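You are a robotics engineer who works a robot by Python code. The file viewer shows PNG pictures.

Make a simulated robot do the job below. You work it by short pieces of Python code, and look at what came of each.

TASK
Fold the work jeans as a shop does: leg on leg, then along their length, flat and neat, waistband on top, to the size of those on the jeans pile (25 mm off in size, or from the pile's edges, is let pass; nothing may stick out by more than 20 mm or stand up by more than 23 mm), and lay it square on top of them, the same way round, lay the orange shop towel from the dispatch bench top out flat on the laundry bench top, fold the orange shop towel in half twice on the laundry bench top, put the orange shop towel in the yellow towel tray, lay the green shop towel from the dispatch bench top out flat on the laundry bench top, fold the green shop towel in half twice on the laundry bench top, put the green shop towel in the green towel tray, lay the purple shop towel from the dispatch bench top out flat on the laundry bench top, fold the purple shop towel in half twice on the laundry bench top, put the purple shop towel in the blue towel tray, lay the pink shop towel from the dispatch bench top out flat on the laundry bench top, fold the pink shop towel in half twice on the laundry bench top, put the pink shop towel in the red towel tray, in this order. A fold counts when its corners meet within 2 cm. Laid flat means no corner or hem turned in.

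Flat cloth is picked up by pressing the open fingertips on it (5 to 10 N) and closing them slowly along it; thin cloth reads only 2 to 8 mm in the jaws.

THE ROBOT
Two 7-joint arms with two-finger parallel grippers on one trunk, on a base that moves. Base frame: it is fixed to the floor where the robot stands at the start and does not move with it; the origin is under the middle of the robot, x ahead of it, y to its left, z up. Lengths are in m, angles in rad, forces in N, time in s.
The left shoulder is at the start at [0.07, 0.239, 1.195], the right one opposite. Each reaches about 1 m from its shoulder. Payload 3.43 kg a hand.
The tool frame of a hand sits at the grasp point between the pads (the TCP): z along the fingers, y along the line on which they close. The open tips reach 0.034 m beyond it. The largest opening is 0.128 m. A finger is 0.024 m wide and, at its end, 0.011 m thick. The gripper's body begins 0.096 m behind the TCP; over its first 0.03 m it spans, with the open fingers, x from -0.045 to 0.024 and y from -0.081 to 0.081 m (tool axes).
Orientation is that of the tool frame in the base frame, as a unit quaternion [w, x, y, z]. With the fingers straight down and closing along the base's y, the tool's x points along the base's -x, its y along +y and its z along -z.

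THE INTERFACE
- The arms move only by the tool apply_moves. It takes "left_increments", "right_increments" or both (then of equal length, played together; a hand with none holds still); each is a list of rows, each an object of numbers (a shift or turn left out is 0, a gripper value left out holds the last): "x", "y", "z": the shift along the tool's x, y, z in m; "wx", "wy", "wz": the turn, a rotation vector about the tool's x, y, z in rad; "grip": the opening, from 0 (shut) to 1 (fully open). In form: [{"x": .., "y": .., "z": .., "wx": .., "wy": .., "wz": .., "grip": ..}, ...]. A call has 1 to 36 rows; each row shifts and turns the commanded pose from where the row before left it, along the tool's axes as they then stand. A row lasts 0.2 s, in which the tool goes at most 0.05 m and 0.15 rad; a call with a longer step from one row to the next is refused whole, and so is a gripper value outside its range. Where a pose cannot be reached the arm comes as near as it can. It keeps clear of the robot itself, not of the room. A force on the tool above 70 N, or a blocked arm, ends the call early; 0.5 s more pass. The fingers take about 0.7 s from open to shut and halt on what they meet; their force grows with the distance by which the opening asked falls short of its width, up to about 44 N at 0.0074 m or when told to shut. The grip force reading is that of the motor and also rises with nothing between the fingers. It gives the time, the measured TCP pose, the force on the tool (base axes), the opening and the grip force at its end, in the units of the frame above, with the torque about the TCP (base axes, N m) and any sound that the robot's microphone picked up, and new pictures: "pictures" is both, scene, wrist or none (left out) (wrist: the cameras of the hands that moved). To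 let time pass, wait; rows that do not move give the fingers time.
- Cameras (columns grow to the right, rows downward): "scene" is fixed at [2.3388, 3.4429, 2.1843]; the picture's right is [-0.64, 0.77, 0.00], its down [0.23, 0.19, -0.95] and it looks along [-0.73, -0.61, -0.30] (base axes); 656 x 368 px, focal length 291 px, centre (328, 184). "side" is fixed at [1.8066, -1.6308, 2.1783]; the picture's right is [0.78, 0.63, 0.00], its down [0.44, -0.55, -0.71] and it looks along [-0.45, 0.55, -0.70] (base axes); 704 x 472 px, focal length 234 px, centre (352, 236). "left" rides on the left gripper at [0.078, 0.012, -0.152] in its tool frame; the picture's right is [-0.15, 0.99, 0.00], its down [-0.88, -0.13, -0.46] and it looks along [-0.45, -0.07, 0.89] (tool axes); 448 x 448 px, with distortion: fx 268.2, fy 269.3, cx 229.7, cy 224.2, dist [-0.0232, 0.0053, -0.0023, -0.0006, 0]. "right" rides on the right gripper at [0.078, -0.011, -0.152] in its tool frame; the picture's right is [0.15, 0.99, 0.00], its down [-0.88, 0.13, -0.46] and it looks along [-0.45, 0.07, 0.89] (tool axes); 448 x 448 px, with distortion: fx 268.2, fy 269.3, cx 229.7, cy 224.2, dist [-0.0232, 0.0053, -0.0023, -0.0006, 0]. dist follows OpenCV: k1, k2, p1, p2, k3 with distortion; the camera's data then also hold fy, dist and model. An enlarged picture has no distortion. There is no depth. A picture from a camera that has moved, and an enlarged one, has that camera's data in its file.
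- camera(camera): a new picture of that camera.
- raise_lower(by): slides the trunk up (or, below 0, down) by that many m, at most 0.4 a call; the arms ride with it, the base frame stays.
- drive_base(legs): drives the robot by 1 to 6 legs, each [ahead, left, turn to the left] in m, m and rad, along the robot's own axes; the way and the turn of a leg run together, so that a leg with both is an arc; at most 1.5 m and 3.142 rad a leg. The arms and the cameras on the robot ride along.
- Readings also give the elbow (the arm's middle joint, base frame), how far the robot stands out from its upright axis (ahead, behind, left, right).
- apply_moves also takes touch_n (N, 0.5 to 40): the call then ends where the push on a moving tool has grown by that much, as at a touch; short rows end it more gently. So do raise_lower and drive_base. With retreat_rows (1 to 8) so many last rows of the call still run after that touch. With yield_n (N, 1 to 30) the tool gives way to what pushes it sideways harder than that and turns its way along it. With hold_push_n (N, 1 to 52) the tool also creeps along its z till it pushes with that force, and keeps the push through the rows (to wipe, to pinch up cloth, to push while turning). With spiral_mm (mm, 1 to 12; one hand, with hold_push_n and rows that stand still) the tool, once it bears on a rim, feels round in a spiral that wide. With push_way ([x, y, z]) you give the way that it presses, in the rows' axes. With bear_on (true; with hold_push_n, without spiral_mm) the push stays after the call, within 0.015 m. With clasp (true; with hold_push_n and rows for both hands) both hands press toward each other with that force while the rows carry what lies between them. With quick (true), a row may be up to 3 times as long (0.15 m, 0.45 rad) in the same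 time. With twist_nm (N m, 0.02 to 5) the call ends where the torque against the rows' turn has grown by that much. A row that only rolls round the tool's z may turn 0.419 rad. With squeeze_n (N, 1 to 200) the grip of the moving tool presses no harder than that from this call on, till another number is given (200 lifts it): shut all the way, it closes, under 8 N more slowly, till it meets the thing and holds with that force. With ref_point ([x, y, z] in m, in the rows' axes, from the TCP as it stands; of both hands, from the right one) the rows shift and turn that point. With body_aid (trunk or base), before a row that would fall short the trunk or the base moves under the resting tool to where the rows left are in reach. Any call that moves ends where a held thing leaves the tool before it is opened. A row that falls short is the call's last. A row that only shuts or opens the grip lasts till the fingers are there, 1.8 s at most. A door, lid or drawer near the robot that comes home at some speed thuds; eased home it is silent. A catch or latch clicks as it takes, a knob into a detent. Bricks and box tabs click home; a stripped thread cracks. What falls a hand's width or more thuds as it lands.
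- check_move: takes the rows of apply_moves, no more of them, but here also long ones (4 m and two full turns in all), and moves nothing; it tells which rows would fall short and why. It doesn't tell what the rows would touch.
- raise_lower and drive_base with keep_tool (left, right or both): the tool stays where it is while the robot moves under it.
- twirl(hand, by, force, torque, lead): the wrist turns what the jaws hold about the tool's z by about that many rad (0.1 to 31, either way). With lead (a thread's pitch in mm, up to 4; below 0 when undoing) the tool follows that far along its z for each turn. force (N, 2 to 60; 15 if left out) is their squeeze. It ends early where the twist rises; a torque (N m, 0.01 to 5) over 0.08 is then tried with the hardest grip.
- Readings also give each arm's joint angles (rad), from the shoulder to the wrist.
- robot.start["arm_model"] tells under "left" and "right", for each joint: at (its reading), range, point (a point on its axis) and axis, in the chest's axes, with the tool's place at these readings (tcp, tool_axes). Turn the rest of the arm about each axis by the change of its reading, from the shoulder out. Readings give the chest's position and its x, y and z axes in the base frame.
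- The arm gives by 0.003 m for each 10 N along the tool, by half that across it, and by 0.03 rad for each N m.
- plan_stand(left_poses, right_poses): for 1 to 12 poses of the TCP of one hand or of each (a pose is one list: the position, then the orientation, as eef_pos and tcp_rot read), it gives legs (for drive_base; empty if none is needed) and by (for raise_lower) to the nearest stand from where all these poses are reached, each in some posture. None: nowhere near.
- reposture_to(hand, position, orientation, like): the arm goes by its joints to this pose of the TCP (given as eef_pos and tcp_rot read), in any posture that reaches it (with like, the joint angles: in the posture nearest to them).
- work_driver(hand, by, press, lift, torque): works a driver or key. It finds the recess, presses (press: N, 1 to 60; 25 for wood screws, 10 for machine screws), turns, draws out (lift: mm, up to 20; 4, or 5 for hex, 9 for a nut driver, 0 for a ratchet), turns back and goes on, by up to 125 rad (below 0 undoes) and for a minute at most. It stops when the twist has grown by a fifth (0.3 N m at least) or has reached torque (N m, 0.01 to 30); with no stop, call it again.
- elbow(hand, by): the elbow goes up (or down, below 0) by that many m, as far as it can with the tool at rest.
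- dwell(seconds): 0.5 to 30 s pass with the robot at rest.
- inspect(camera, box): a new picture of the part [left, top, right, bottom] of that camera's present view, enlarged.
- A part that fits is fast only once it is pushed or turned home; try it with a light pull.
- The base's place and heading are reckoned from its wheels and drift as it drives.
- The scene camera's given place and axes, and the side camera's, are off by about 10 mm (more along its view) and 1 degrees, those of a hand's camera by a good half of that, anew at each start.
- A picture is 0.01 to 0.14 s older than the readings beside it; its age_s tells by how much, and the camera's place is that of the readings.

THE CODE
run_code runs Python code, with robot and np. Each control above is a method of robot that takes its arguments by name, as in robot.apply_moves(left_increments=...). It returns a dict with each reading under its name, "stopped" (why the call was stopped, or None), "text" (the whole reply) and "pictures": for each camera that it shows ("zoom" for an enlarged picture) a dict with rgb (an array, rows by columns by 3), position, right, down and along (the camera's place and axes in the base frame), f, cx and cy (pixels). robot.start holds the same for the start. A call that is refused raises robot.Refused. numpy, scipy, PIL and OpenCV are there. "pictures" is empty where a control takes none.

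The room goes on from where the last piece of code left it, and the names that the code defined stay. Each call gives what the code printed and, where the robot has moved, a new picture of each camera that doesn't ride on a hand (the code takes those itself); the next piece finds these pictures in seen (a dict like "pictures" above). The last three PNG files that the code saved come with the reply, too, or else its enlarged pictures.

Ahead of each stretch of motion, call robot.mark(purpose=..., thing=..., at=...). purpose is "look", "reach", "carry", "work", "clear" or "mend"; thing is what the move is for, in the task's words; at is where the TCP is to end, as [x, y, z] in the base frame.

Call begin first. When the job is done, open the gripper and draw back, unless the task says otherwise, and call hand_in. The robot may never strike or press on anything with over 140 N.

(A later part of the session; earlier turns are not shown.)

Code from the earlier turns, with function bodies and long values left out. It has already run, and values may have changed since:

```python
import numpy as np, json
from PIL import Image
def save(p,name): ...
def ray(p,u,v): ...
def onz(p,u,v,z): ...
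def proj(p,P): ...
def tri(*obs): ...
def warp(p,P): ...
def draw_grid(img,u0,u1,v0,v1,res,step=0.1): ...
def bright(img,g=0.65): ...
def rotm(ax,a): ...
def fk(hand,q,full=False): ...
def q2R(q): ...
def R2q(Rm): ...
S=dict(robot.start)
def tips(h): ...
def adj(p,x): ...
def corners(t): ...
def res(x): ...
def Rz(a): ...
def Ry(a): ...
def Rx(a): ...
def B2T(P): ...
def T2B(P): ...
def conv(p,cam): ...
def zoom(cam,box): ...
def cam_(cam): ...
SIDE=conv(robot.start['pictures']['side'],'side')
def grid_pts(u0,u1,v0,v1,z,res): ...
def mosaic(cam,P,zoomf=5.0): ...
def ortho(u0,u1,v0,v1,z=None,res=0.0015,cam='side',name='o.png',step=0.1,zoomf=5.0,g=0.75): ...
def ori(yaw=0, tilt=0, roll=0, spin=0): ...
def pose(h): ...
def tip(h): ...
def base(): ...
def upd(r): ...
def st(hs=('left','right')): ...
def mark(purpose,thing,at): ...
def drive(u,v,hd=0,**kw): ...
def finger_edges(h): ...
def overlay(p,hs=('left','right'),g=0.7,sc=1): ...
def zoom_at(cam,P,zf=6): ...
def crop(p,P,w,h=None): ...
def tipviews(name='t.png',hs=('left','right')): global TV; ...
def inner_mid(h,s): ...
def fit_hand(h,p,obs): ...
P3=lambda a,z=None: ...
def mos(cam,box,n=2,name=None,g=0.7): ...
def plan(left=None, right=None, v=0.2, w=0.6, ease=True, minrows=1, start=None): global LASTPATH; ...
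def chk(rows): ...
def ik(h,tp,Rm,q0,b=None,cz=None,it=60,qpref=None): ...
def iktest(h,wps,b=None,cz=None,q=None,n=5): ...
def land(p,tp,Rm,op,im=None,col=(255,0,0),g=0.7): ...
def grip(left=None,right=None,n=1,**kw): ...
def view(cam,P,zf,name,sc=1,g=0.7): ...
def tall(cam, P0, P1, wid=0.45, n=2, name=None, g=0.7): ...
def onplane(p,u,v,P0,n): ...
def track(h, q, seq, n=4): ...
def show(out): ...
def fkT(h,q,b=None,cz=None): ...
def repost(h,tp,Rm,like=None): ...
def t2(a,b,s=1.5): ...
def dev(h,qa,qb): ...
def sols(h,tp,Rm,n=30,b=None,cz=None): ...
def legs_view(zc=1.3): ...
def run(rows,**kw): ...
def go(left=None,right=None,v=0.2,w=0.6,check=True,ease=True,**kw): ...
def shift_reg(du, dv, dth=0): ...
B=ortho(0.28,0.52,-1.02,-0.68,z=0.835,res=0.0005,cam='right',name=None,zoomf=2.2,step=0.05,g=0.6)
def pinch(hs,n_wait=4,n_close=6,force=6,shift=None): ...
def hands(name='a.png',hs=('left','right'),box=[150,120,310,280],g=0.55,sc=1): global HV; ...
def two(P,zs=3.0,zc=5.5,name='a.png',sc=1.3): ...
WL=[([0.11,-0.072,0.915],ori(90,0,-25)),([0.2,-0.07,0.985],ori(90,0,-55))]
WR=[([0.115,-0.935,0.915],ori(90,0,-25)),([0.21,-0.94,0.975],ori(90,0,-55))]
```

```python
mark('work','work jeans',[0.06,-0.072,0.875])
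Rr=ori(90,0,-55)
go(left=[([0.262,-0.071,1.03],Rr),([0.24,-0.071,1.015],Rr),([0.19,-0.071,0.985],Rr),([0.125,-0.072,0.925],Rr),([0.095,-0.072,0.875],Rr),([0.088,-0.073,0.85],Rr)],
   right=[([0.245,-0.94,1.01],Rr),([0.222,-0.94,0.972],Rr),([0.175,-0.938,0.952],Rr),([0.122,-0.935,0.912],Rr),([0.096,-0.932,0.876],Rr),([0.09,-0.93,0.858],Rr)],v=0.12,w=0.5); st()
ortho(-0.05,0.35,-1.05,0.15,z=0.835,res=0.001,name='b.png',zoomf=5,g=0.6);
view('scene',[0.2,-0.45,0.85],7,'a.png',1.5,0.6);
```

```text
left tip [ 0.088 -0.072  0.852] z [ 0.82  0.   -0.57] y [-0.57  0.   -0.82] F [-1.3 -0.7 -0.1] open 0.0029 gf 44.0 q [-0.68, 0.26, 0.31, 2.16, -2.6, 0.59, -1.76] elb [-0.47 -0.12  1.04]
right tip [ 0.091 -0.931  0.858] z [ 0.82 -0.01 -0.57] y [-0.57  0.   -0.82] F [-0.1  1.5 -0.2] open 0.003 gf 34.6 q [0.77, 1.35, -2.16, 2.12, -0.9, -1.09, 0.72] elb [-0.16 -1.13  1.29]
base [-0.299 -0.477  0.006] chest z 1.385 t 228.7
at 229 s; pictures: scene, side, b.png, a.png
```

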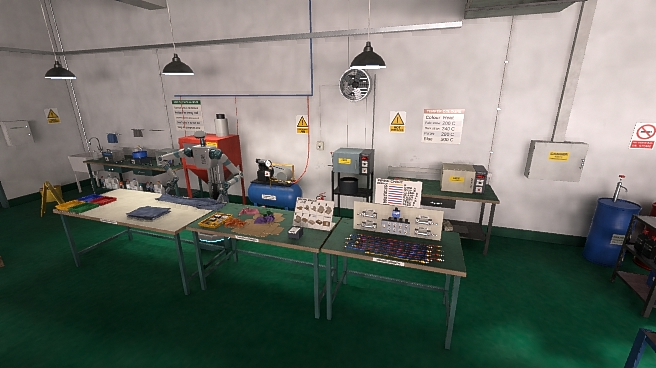

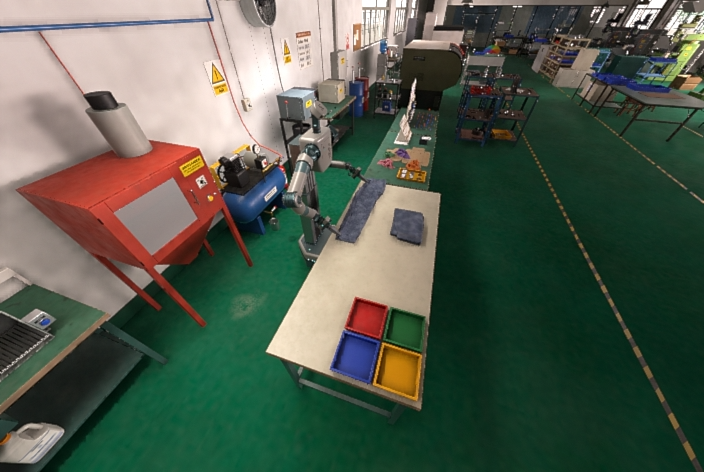

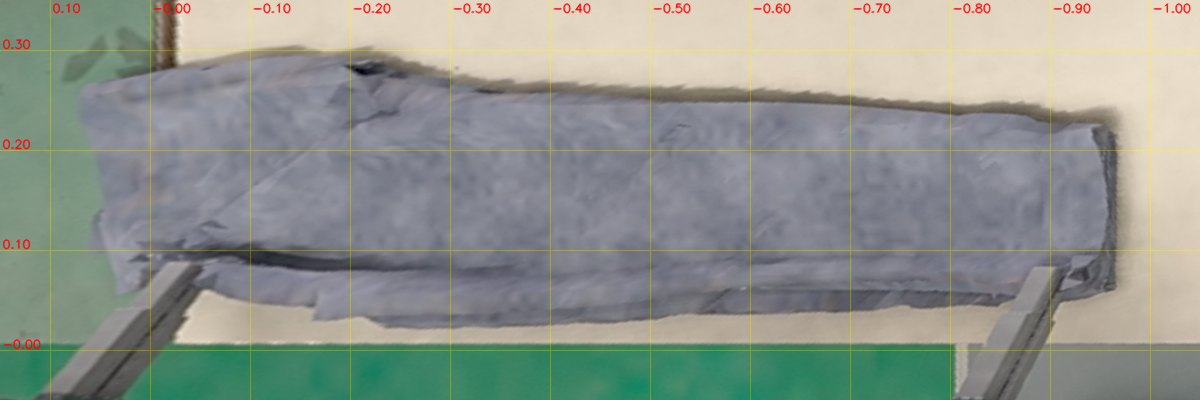

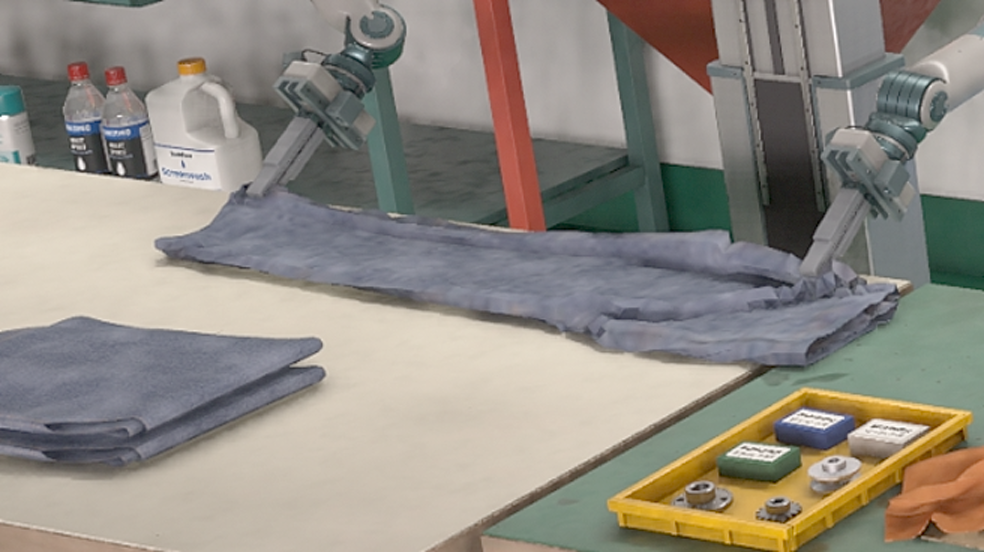

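```python
go(left=[([0.066,-0.071,0.846],)],right=[([0.078,-0.93,0.856],)],v=0.05); st()
A=ortho(-0.05,0.35,-1.05,0.15,z=0.835,res=0.001,name=None,zoomf=5,g=0.6)
mark('clear','work jeans',[0.02,-0.1,1.0])
l,rr=tip('left'),tip('right')
go(left=[(l+[-0.002,0,0.006],None,0.025),(l+[-0.04,0,0.02],None,0.03),(l+[-0.045,0,0.07],ori(90,0,-45),0.04),([0.07,-0.1,1.03],ori(90,0,-15),0.05)],
   right=[(rr+[-0.002,0,0.006],None,0.025),(rr+[-0.04,0,0.02],None,0.03),(rr+[-0.045,0,0.07],ori(90,0,-45),0.04),([0.07,-0.96,1.03],ori(90,0,-15),0.05)],v=[0.02,0.08,0.15,0.2]); st()
B=ortho(-0.05,0.35,-1.05,0.15,z=0.835,res=0.001,name=None,zoomf=5,g=0.6)
Image.fromarray(np.vstack([A,B])).save('b.png')
view('scene',[0.2,-0.45,0.85],7,'a.png',1.5,0.6);
```

```text
left tip [ 0.067 -0.072  0.844] z [ 0.82  0.   -0.57] y [-0.57  0.   -0.82] F [ 0.5 -2.   0.4] open 0.0029 gf 43.8 q [-0.73, 0.24, 0.32, 2.15, -2.56, 0.54, -1.81] elb [-0.48 -0.13  1.05]
right tip [ 0.077 -0.929  0.854] z [ 0.82 -0.01 -0.57] y [-0.57  0.   -0.82] F [-0.5  1.3 -0.4] open 0.003 gf 35.2 q [0.69, 1.35, -2.11, 2.12, -0.92, -1.1, 0.72] elb [-0.16 -1.13  1.28]
base [-0.299 -0.477  0.006] chest z 1.3839 t 230.1
Traceback (most recent call last):
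  File "code68", line 6, in <module>
    go(left=[(l+[-0.002,0,0.006],None,0.025),(l+[-0.04,0,0.02],None,0.03),(l+[-0.045,0,0.07],ori(90,0,-45),0.04),([0.07,-0.1,1.03],ori(90,0,-15),0.05)],
    ~~^^^^^^^^^^^^^^^^^^^^^^^^^^^^^^^^^^^^^^^^^^^^^^^^^^^^^^^^^^^^^^^^^^^^^^^^^^^^^^^^^^^^^^^^^^^^^^^^^^^^^^^^^^^^^^^^^^^^^^^^^^^^^^^^^^^^^^^^^^^^^^^^^^
  File "code55", line 26, in go
    if not c.startswith('every'): raise RuntimeError(c)
                                  ^^^^^^^^^^^^^^^^^^^^^
RuntimeError: left hand would fall short: row 8, 9, 10, 11, 12 (row 8: joint 4 at its end (1 is at the shoulder); short by 0.018 m and 0.07 rad; the last pose is in reach with the trunk moved by -0.25 m; with body_aid the robot looks for a place from which the rows are in reach)
right hand would fall short: row 9 (row 9: joint 4 at its end (1 is at the shoulder); short by 0.01 m and 0.035 rad; another posture of the arm reaches the last pose; with body_aid the robot looks for a place from which the rows are in reach)
at 230 s; pictures: scene, side, 322_zoom.png
```

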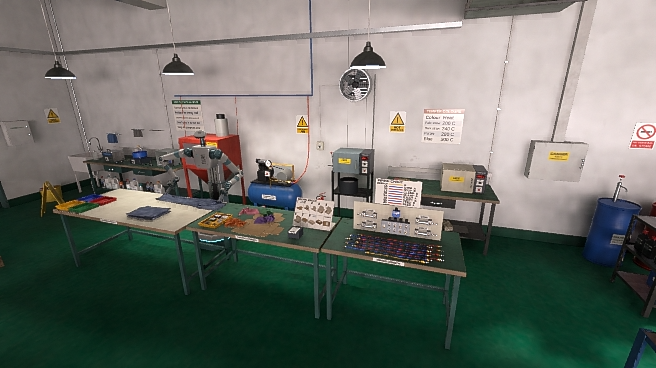

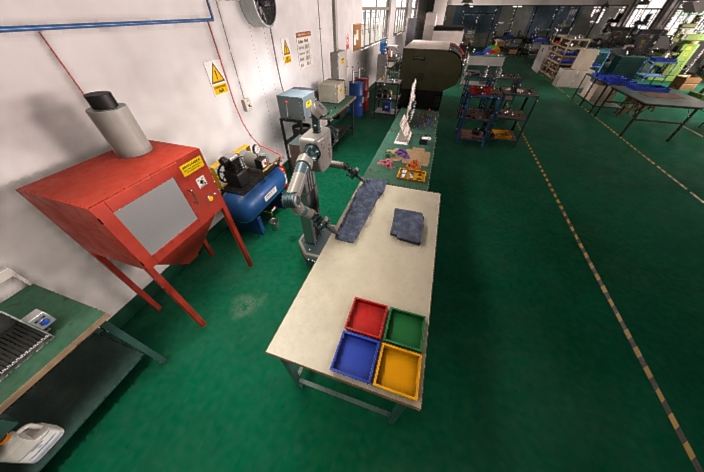

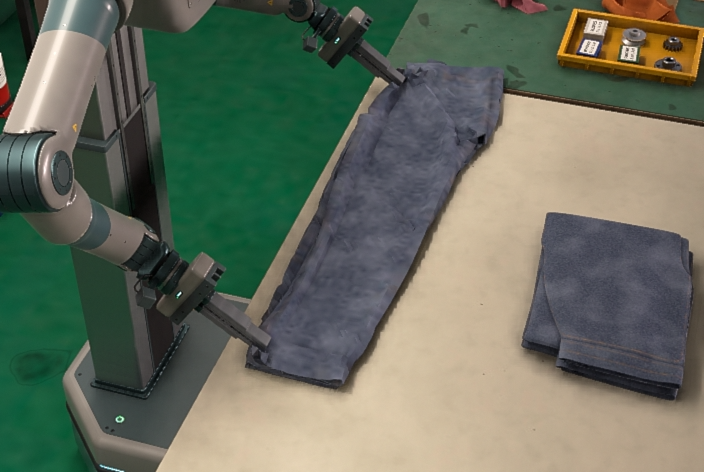

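```python
mark('clear','work jeans',[0.14,-0.1,0.99])
l,rr=tip('left'),tip('right')
go(left=[(l+[-0.002,0,0.006],None,0.025),(l+[-0.04,0,0.018],None,0.03),(l+[-0.035,0,0.06],ori(90,0,-42),0.04),([0.14,-0.1,0.96],ori(90,0,-12),0.05)],
   right=[(rr+[-0.002,0,0.006],None,0.025),(rr+[-0.04,0,0.018],None,0.03),(rr+[-0.035,0,0.06],ori(90,0,-42),0.04),([0.14,-0.96,0.97],ori(90,0,-12),0.05)],v=[0.02,0.08,0.15,0.2]); st()
B=ortho(-0.05,0.35,-1.05,0.15,z=0.835,res=0.001,name=None,zoomf=5,g=0.6)
Image.fromarray(B).save('b.png')
view('scene',[0.2,-0.45,0.85],7,'a.png',1.5,0.6);
hands('c.png',box=[60,10,400,350],sc=1.5)
```

```text
left tip [ 0.142 -0.097  0.958] z [ 0.21  0.   -0.98] y [-0.98 -0.01 -0.21] F [-0.3 -0.1 -0.8] open 0.0497 gf 0.1 q [0.07, 0.76, -0.08, 2.3, -2.36, 1.91, -1.01] elb [-0.18  0.06  1.08]
right tip [ 0.142 -0.959  0.97 ] z [ 0.21 -0.   -0.98] y [-0.98 -0.   -0.21] F [ 0.6 -0.  -0.6] open 0.0499 gf 0.1 q [1.1, 1.5, -1.54, 2.17, 1.13, -1.08, -0.78] elb [-0.17 -1.14  1.36]
base [-0.299 -0.477  0.006] chest z 1.3831 t 234.2
at 234 s; pictures: scene, side, b.png, a.png, c.png
```

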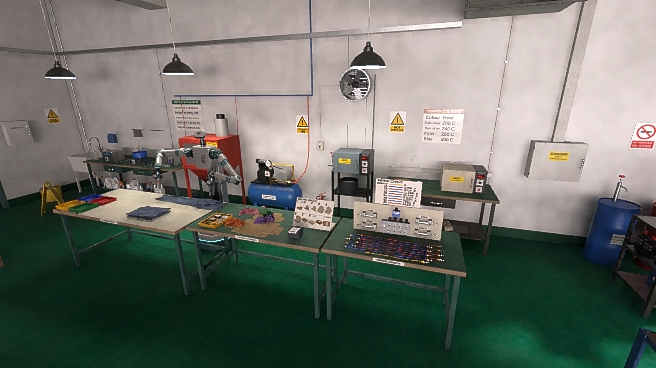

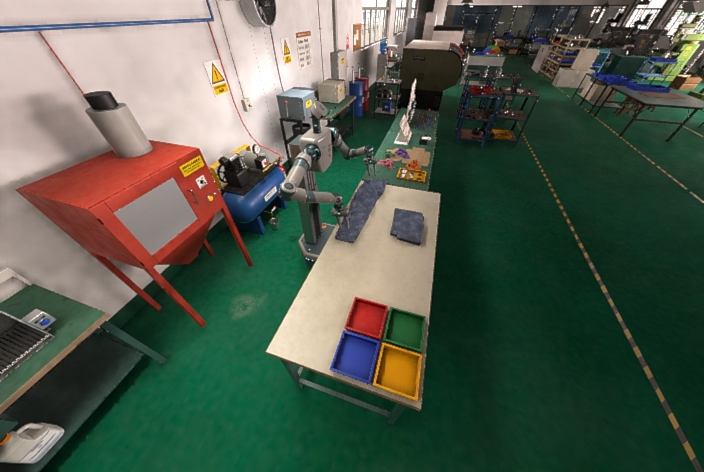

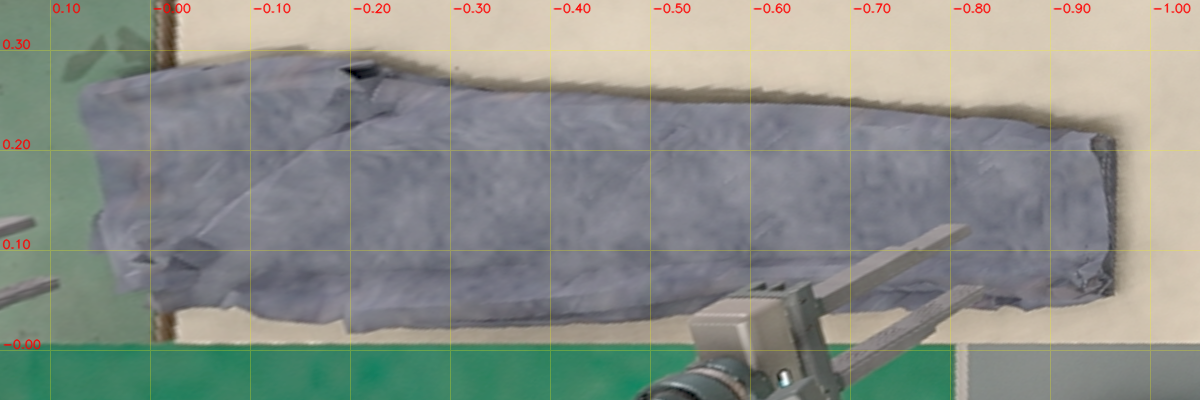

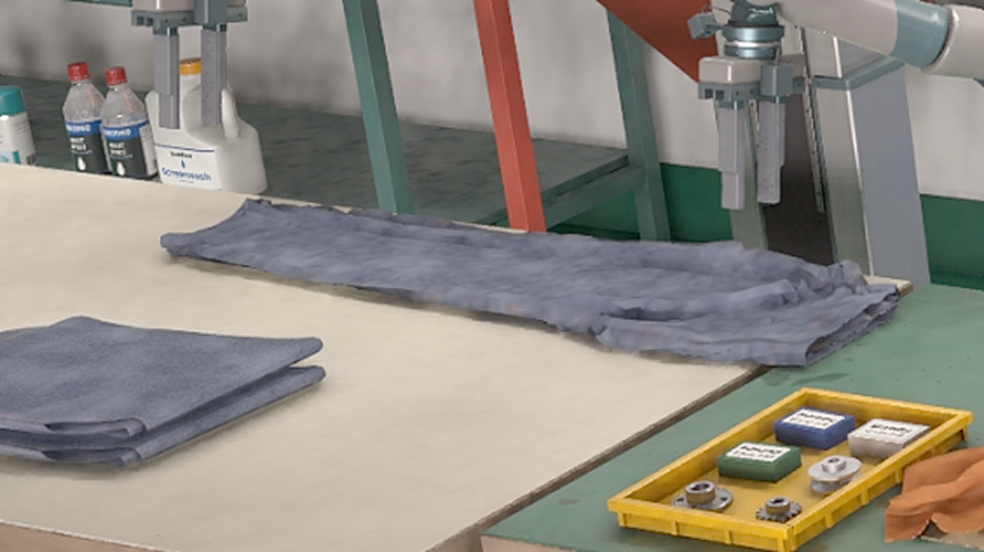

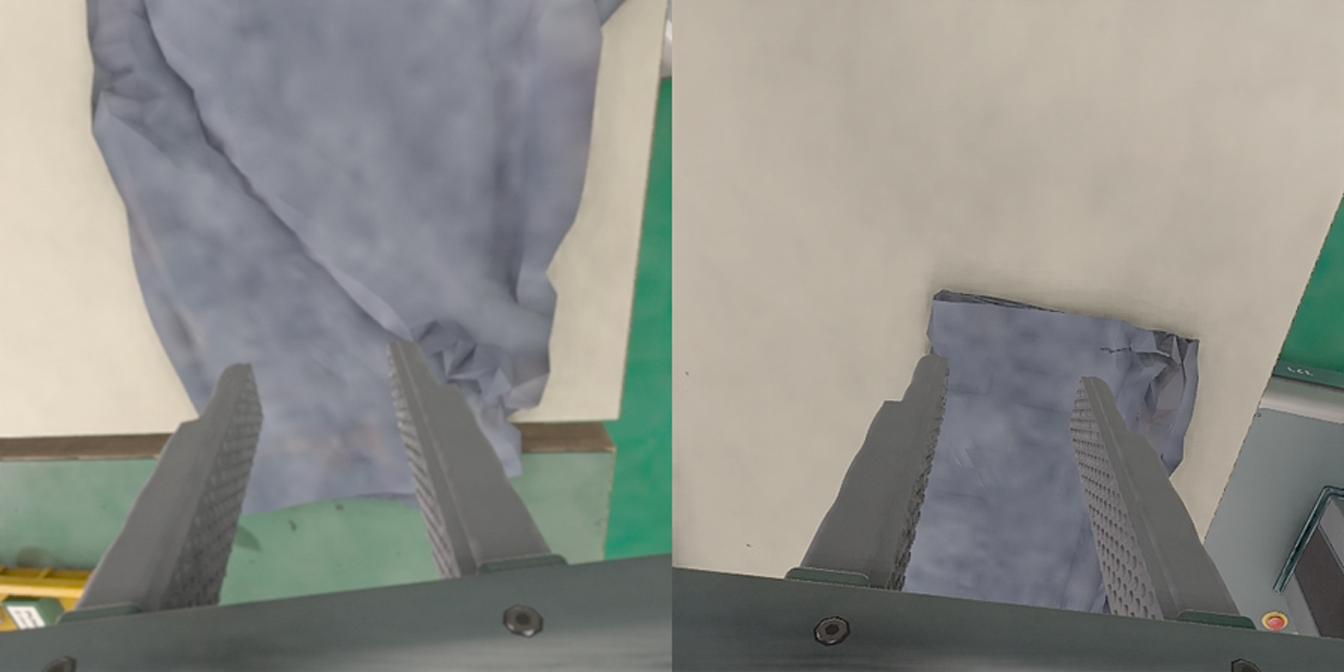

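```python
H1=zoom('left',[250,150,370,270]); V1=crop(zoom_at('side',[0.1,0.0,0.84],20),[0.1,0.0,0.84],448); V2=zoom_at('scene',[0.15,-0.02,0.84],20)
pad=np.zeros((448,656,3),np.uint8); pad[:368]=bright(V2['rgb'],0.6)
Image.fromarray(np.hstack([bright(H1['rgb'],0.6),bright(V1['rgb'],0.55),pad])).save('a.png')
ortho(0.0,0.33,-0.3,0.12,z=0.835,res=0.0005,cam='left',name='b.png',zoomf=2.2,step=0.05,g=0.6);
```

```text
at 234 s; pictures: a.png, b.png
```

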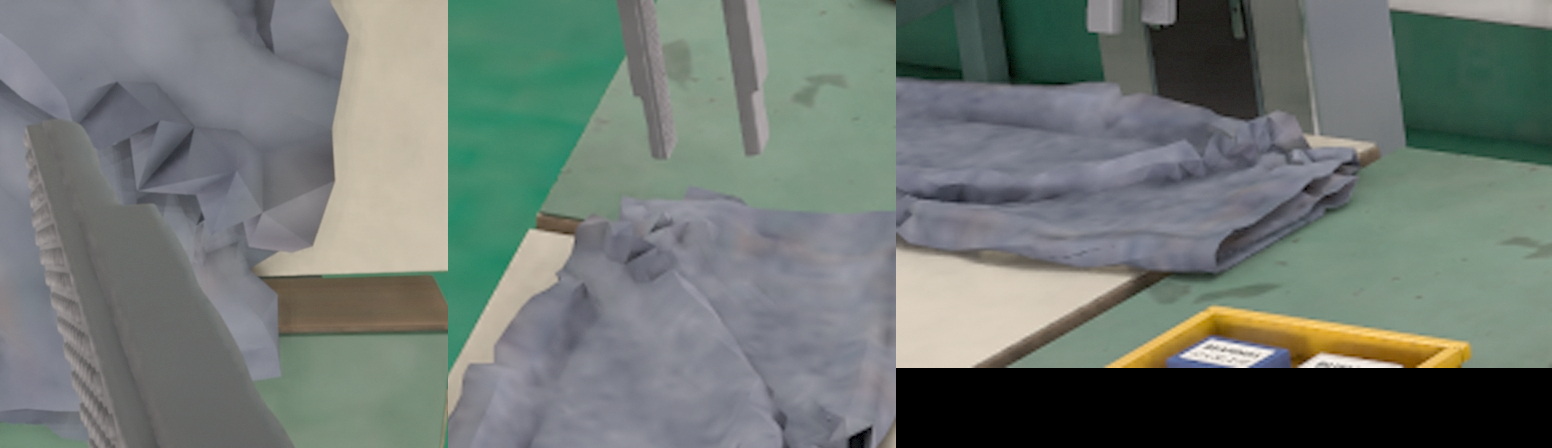

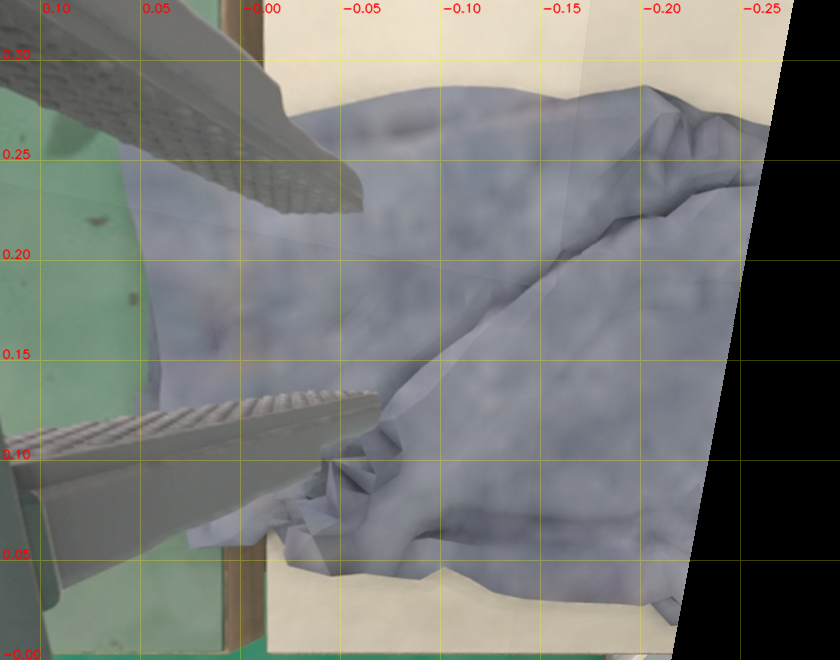

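```python
print(tri((H1,444,333),(V1,541-448,212)),tri((H1,278,378),(V1,623-448,199)),tri((H1,315,247),(V1,580-448,222)))
mark('reach','work jeans',[0.074,0.02,0.93])
go(left=[([0.09,0.02,0.91],ori(0,0),0.046)],right=[([0.135,-0.945,0.93],ori(0,0),0.065)],v=0.2,w=0.7); st()
A=ortho(0.0,0.2,-0.1,0.12,z=0.828,res=0.0004,cam='left',name=None,zoomf=2.2,step=0.05,g=0.6)
B=ortho(0.03,0.23,-1.05,-0.83,z=0.83,res=0.0004,cam='right',name=None,zoomf=2.2,step=0.05,g=0.6)
Image.fromarray(np.hstack([A,B])).save('a.png')
```

```text
(array([0.00324339, 0.01570011, 0.82335381]), [0.0005, 0.0005]) (array([0.05784706, 0.02343554, 0.83893357]), [0.0009, 0.0009]) (array([ 0.04596317, -0.03142564,  0.84995511]), [0.0028, 0.0028])
left tip [0.09  0.019 0.912] z [ 0. -0. -1.] y [ 0.  1. -0.] F [-0.4  0.1  0. ] open 0.0467 gf 0.2 q [-0.04, 1.28, -0.31, 2.06, -2.0, 1.4, -2.59] elb [-0.21  0.17  1.25]
right tip [ 0.132 -0.945  0.931] z [-0.  0. -1.] y [0.01 1.   0.  ] F [-0.7  0.8 -1. ] open 0.0647 gf 0.1 q [1.01, 1.37, -1.47, 2.03, 1.26, -1.23, 0.73] elb [-0.12 -1.13  1.32]
base [-0.299 -0.477  0.006] chest z 1.3836 t 237.9
at 238 s; pictures: scene, side, a.png
```

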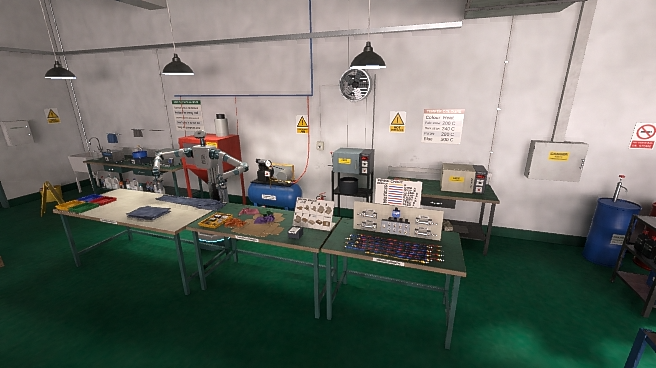

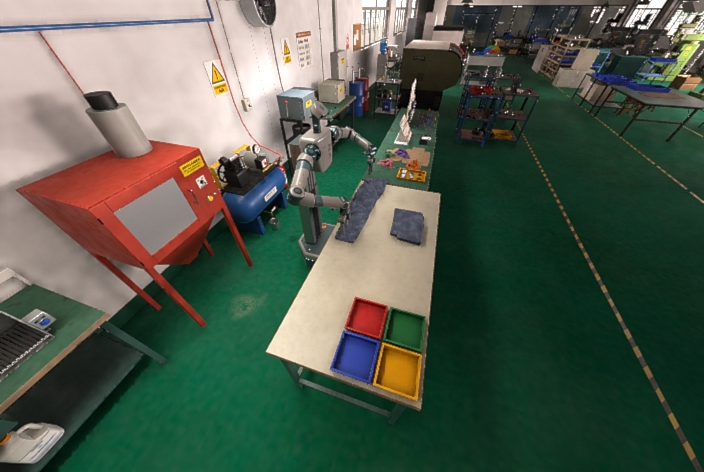

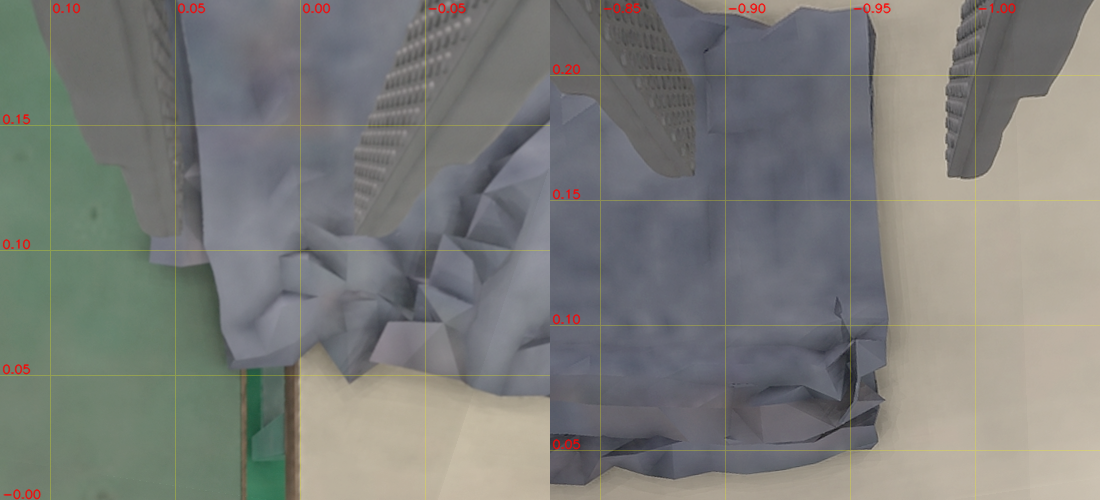

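```python
mark('mend','work jeans',[0.07,0.02,0.86])
go(left=[([0.071,0.02,0.87],),([0.07,0.02,0.826],)],v=0.1); st(['left'])
t0=S['time']; grip(left=0); st(['left']); print(S['time']-t0)
mark('work','work jeans',[0.11,0.05,0.87])
go(left=[([0.075,0.025,0.86],),([0.10,0.045,0.885],ori(0,0,-25)),([0.112,0.056,0.868],ori(0,0,-40)),([0.112,0.05,0.845],ori(0,0,-45))],v=0.08); st(['left'])
def strip(name='b.png',v0=-1.05,v1=0.15,z=0.835,u0=-0.05,u1=0.35,res=0.001): return ortho(u0,u1,v0,v1,z=z,res=res,name=name,zoomf=5.5,g=0.6)
strip(); view('scene',[0.17,-0.08,0.85],14,'a.png',1.3,0.6);
```

```text
left tip [0.069 0.021 0.825] z [ 0.   -0.01 -1.  ] y [ 0.    1.   -0.01] F [ 0.5 -0.2  0.6] open 0.0467 gf 0.1 q [-0.13, 1.17, -0.37, 1.95, -2.14, 1.28, -2.64] elb [-0.23  0.16  1.21]
base [-0.299 -0.477  0.006] chest z 1.3851 t 239.4
left tip [0.068 0.019 0.824] z [ 0.   -0.01 -1.  ] y [ 0.01  1.   -0.01] F [-1.1 -1.5  3.1] open 0.0021 gf 44.1 q [-0.12, 1.17, -0.37, 1.94, -2.14, 1.28, -2.65] elb [-0.23  0.15  1.2 ]
base [-0.299 -0.477  0.006] chest z 1.3851 t 240.4
1.0
Traceback (most recent call last):
  File "code72", line 6, in <module>
    go(left=[([0.075,0.025,0.86],),([0.10,0.045,0.885],ori(0,0,-25)),([0.112,0.056,0.868],ori(0,0,-40)),([0.112,0.05,0.845],ori(0,0,-45))],v=0.08); st(['left'])
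    ~~^^^^^^^^^^^^^^^^^^^^^^^^^^^^^^^^^^^^^^^^^^^^^^^^^^^^^^^^^^^^^^^^^^^^^^^^^^^^^^^^^^^^^^^^^^^^^^^^^^^^^^^^^^^^^^^^^^^^^^^^^^^^^^^^^^^^^^^^^^^^
  File "code55", line 26, in go
    if not c.startswith('every'): raise RuntimeError(c)
                                  ^^^^^^^^^^^^^^^^^^^^^
RuntimeError: left hand would fall short: row 6, 7, 8, 9, 10, 11 (row 6: joint 7 at its end (1 is at the shoulder); short by 0.005 m and 0.052 rad; another posture of the arm reaches the last pose; with body_aid the robot looks for a place from which the rows are in reach)
at 240 s; pictures: scene, side
```

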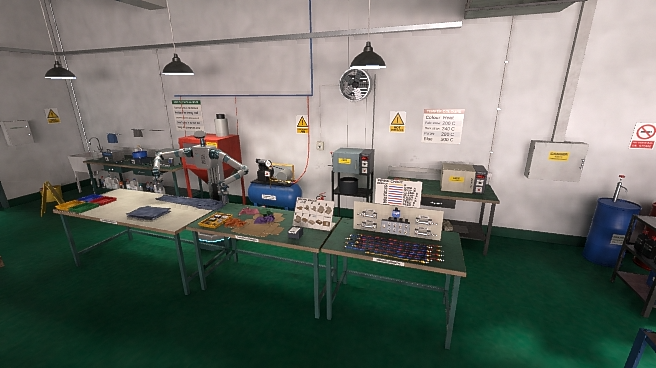

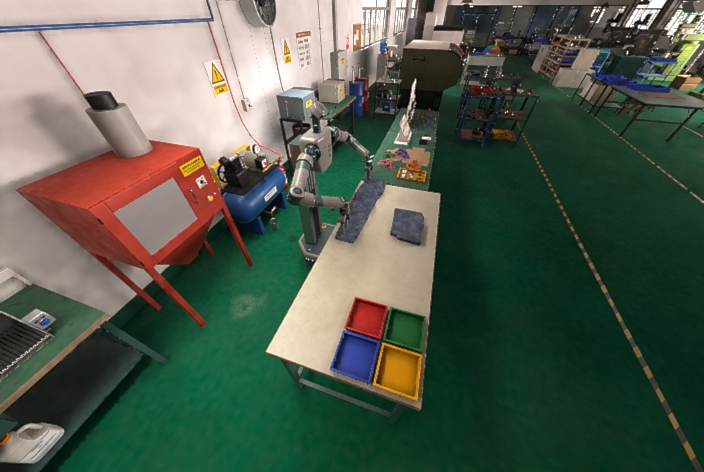

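```python
go(left=[([0.075,0.025,0.86],),([0.10,0.047,0.885],ori(8,0,-10)),([0.114,0.06,0.868],ori(12,0,-18)),([0.114,0.056,0.846],ori(12,0,-20))],v=0.08); st(['left'])
def strip(name='b.png',v0=-1.05,v1=0.15,z=0.835,u0=-0.05,u1=0.35,res=0.001): return ortho(u0,u1,v0,v1,z=z,res=res,name=name,zoomf=5.5,g=0.6)
strip(); view('scene',[0.17,-0.08,0.85],14,'a.png',1.3,0.6); hands('c.png',['left'],box=[110,80,350,320])
```

```text
left tip [0.112 0.056 0.848] z [ 0.07 -0.33 -0.94] y [-0.2   0.92 -0.34] F [-0.4 -0.   0.7] open 0.0024 gf 44.3 q [-0.15, 1.19, -0.19, 1.64, -1.64, 1.17, -2.92] elb [-0.23  0.16  1.22]
base [-0.299 -0.477  0.007] chest z 1.3821 t 242.9
at 243 s; pictures: scene, side, b.png, a.png, c.png
```

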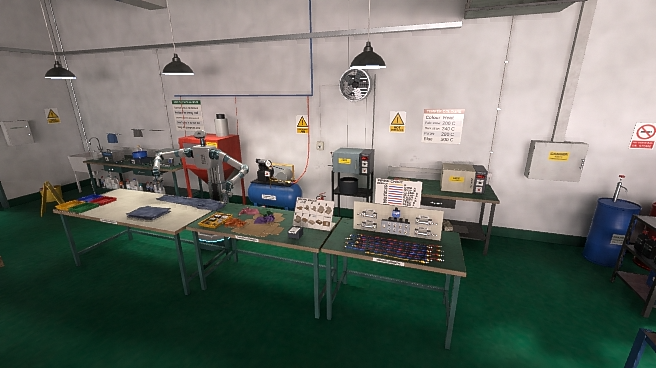

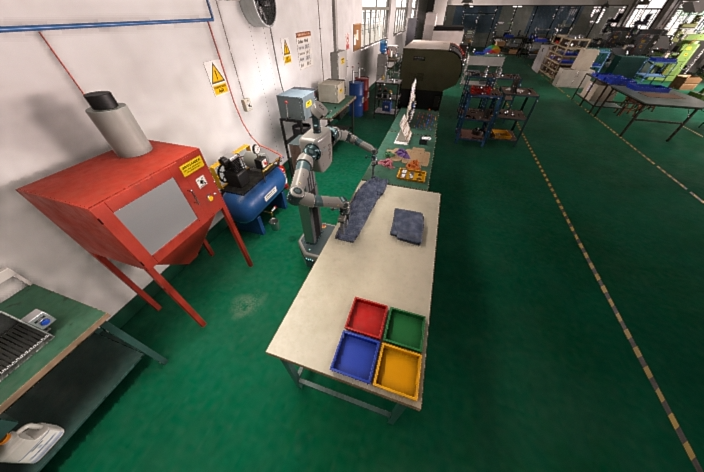

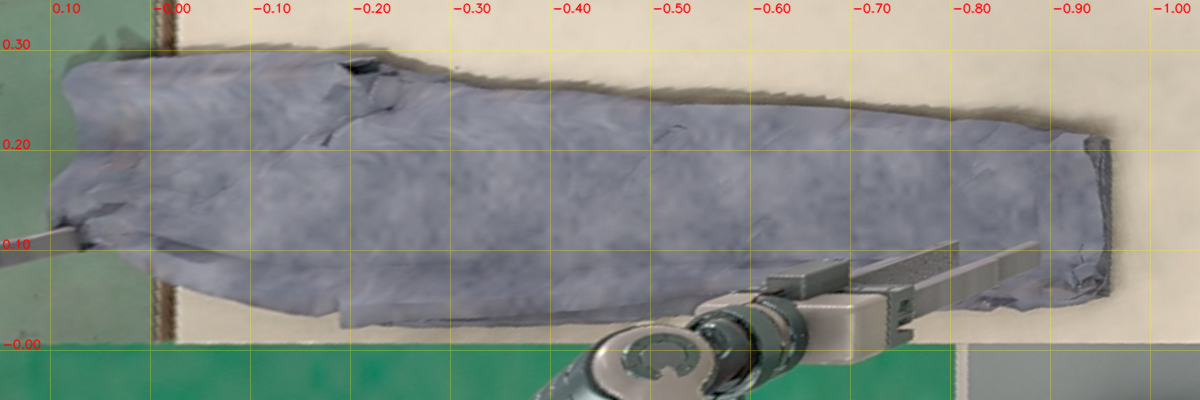

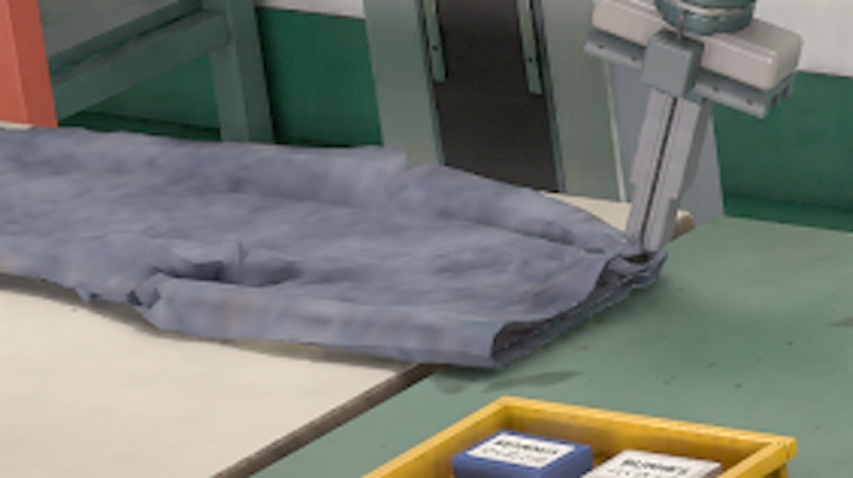

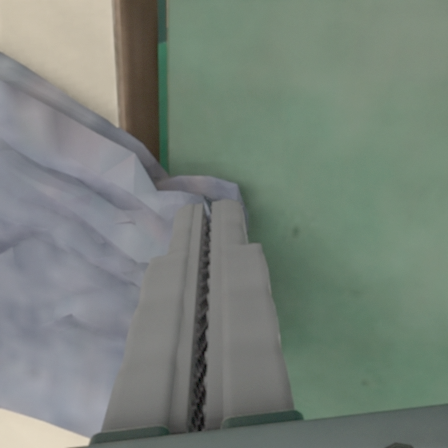

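```python
mark('clear','work jeans',[0.22,0.06,1.0])
l=tip('left')
go(left=[(l+[0,0.002,0.002],None,0.025),(l+[0,0.02,0.04],None,0.035),([0.25,0.1,1.0],ori(20,10),0.05)],v=[0.02,0.1,0.2]); st(['left'])
HEM=[([0.135,-0.935,0.87],ori(0,0,10)),([0.137,-0.87,0.97],ori(0,0,10)),([0.14,-0.76,1.035],ori(0,0,0)),([0.14,-0.64,1.03],ori(0,0,-20)),([0.138,-0.53,0.96],ori(0,0,-38)),([0.137,-0.48,0.89],ori(0,0,-45)),([0.137,-0.47,0.865],ori(0,0,-45))]
print(chk(plan(right=[([0.135,-0.9475,0.825],ori(0,0,7))]+HEM))['text'])
strip(); view('scene',[0.17,-0.08,0.85],14,'a.png',1.3,0.6);
```

```text
left tip [0.252 0.102 1.   ] z [ 0.16  0.06 -0.99] y [-0.34  0.94  0.  ] F [ 0.6 -0.   0.2] open 0.0501 gf 0.1 q [0.45, 1.14, -0.37, 1.7, -2.04, 1.59, -2.53] elb [-0.13  0.15  1.23]
base [-0.299 -0.477  0.006] chest z 1.3821 t 246.4
every row is in reach
at 246 s; pictures: scene, side, b.png, a.png
```

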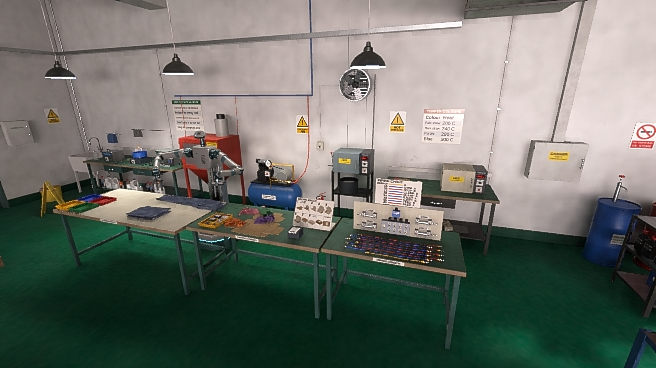

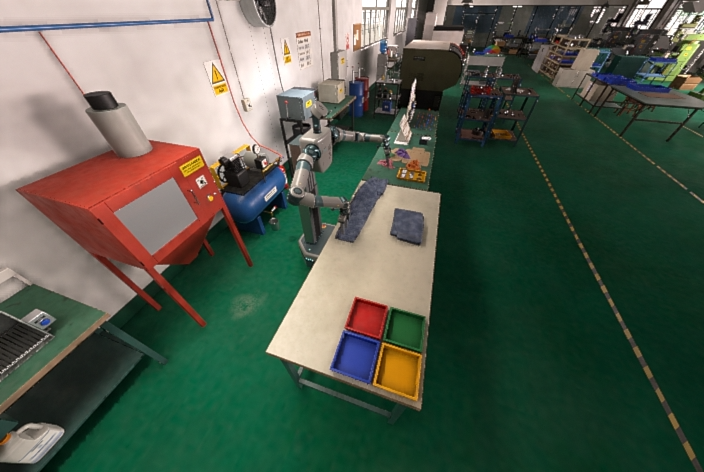

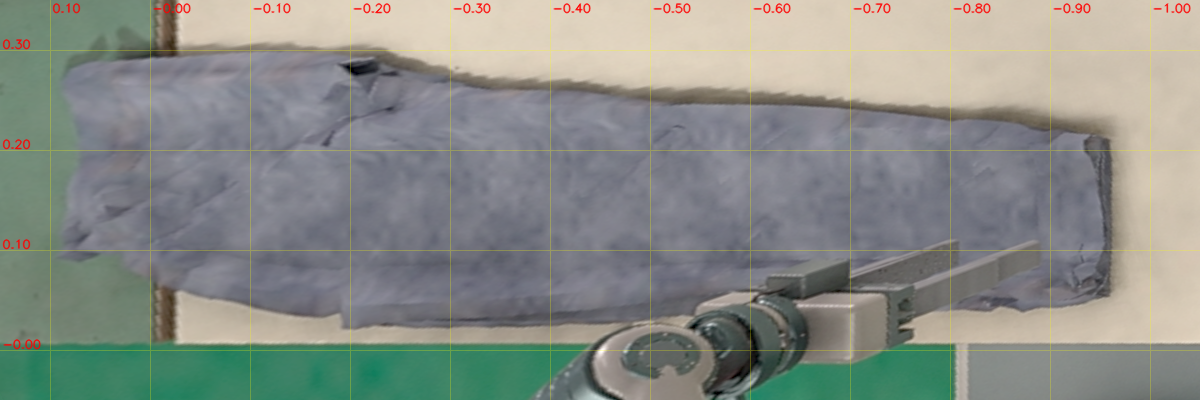

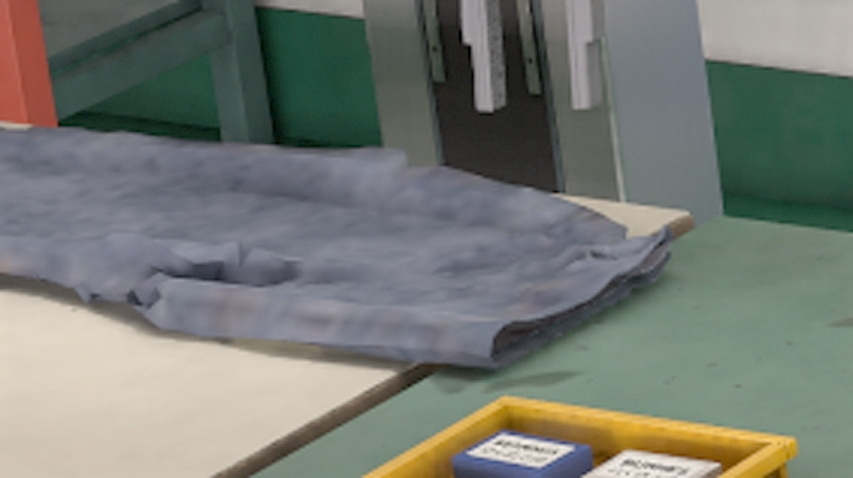

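```python
V2=zoom_at('scene',[0.17,-0.08,0.85],14)
def oray(u,v,z):  # a point picked in a top-down picture of the side camera
    return (SIDE,)+tuple(proj(SIDE,[u,v,z]))
print('hip',tri(oray(0.023,-0.19,0.835),(V2,405/1.3,150/1.3)))
print('waist corner',tri(oray(0.092,0.088,0.835),(V2,668/1.3,228/1.3)))
print('waist centre',tri(oray(0.28,0.085,0.835),(V2,495/1.3,325/1.3)))
print('crotch',tri(oray(0.255,-0.215,0.835),(V2,240/1.3,243/1.3)),tri(oray(0.29,-0.22,0.835),(V2,150/1.3,280/1.3)))
hands('a.png',box=[20,0,440,340],sc=1.5)
```

```text
hip (array([ 0.03034848, -0.21544667,  0.85209738]), [0.0001, 0.0001])
waist corner (array([0.0985496 , 0.05948208, 0.851521  ]), [0.0003, 0.0003])
waist centre (array([0.28177003, 0.06174421, 0.85100146]), [0.0026, 0.0026])
crotch (array([ 0.23851531, -0.19762067,  0.84335617]), [0.0224, 0.0224]) (array([ 0.28460516, -0.2209017 ,  0.84356452]), [0.009, 0.009])
at 246 s; pictures: a.png
```

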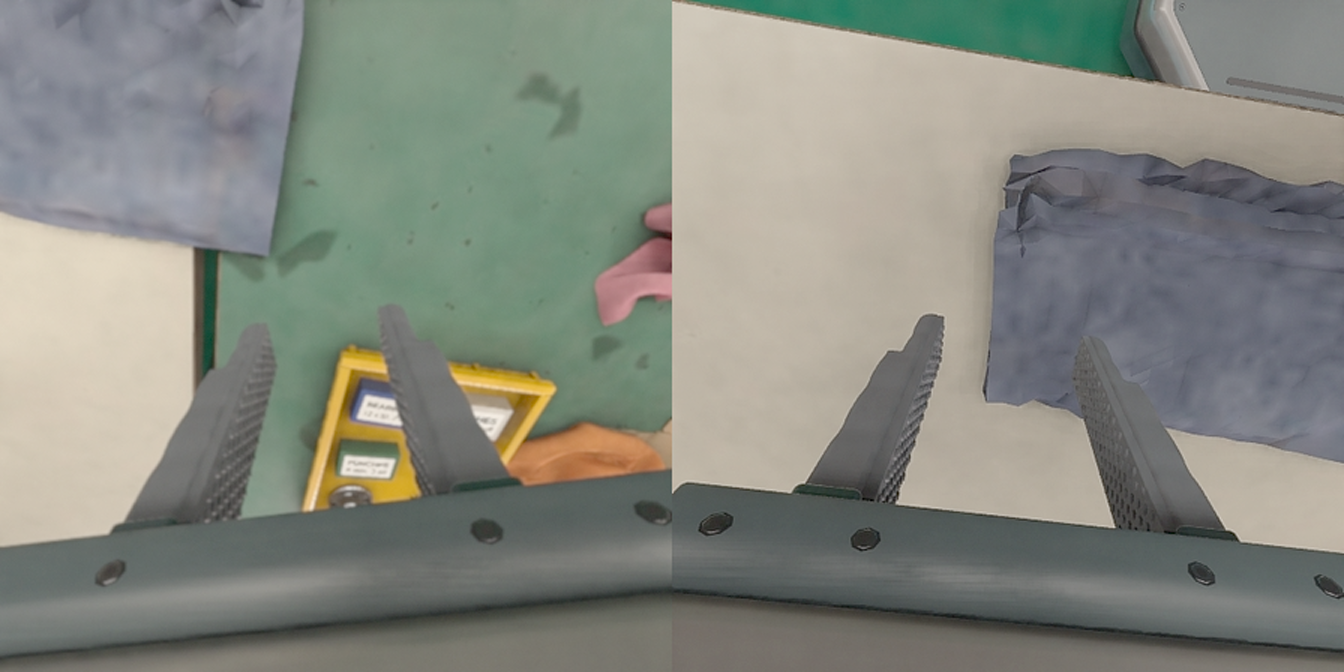

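```python
def pinch(hs,n_wait=4,force=6):
    rows={h:[dict() for _ in range(n_wait)]+[dict(grip=0.0),dict()] for h in hs}
    return run(rows,hold_push_n=force)
mark('reach','work jeans',[0.137,-0.945,0.86])
go(right=[([0.138,-0.946,0.87],ori(0,0,7),0.06),([0.138,-0.943,0.831],)],v=[0.15,0.08])
t0=S['time']; pinch(['right']); st(['right']); print(S['time']-t0)
mark('work','work jeans',[0.137,-0.9,0.95])
go(right=[([0.138,-0.94,0.86],),([0.138,-0.905,0.925],ori(0,0,10))],v=[0.06,0.12]); st(['right'])
V1=crop(zoom_at('side',[0.137,-0.88,0.88],9),[0.137,-0.88,0.88],448); H1=zoom('right',[110,80,350,320])
Image.fromarray(np.hstack([bright(H1['rgb'],0.55),bright(V1['rgb'],0.55)])).save('a.png')
```

```text
right tip [ 0.137 -0.94   0.824] z [ 0.    0.12 -0.99] y [-0.01  0.99  0.12] F [-0.1  1.8  5.8] open 0.0104 gf 41.5 q [0.85, 1.27, -1.5, 1.8, 1.3, -0.95, 0.57] elb [-0.11 -1.12  1.28]
base [-0.299 -0.477  0.007] chest z 1.3822 t 250.2
2.0999999999999943
right tip [ 0.14  -0.907  0.924] z [-0.01  0.17 -0.98] y [0.   0.98 0.17] F [-0.3 -0.3 -0.5] open 0.01 gf 39.9 q [0.95, 1.36, -1.41, 1.99, 1.41, -1.12, 0.63] elb [-0.12 -1.13  1.32]
base [-0.299 -0.477  0.006] chest z 1.3815 t 252.5
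at 252 s; pictures: scene, side, a.png
```

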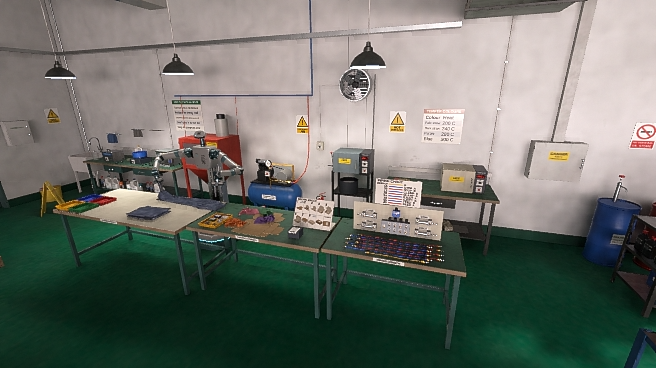

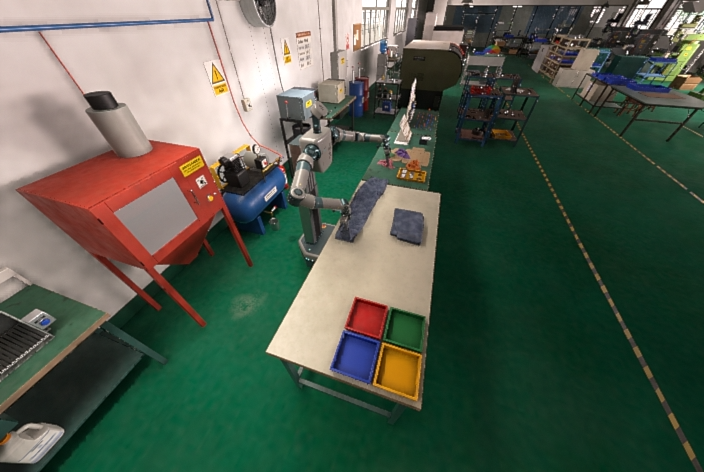

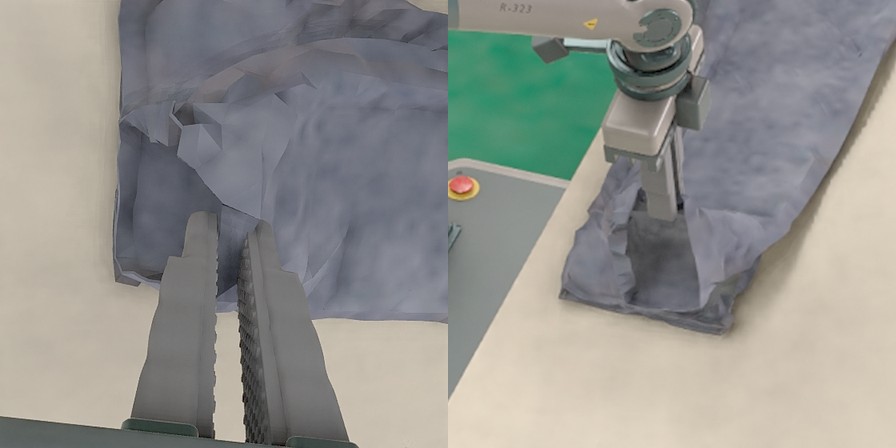

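```python
V1=zoom_at('side',[0.137,-0.94,0.85],20); H1=zoom('right',[130,90,290,250])
pad=np.zeros((472,448,3),np.uint8); pad[:448]=bright(H1['rgb'],0.5)
Image.fromarray(np.hstack([pad,bright(V1['rgb'],0.5)])).save('a.png')
```

```text
at 252 s; pictures: a.png
```

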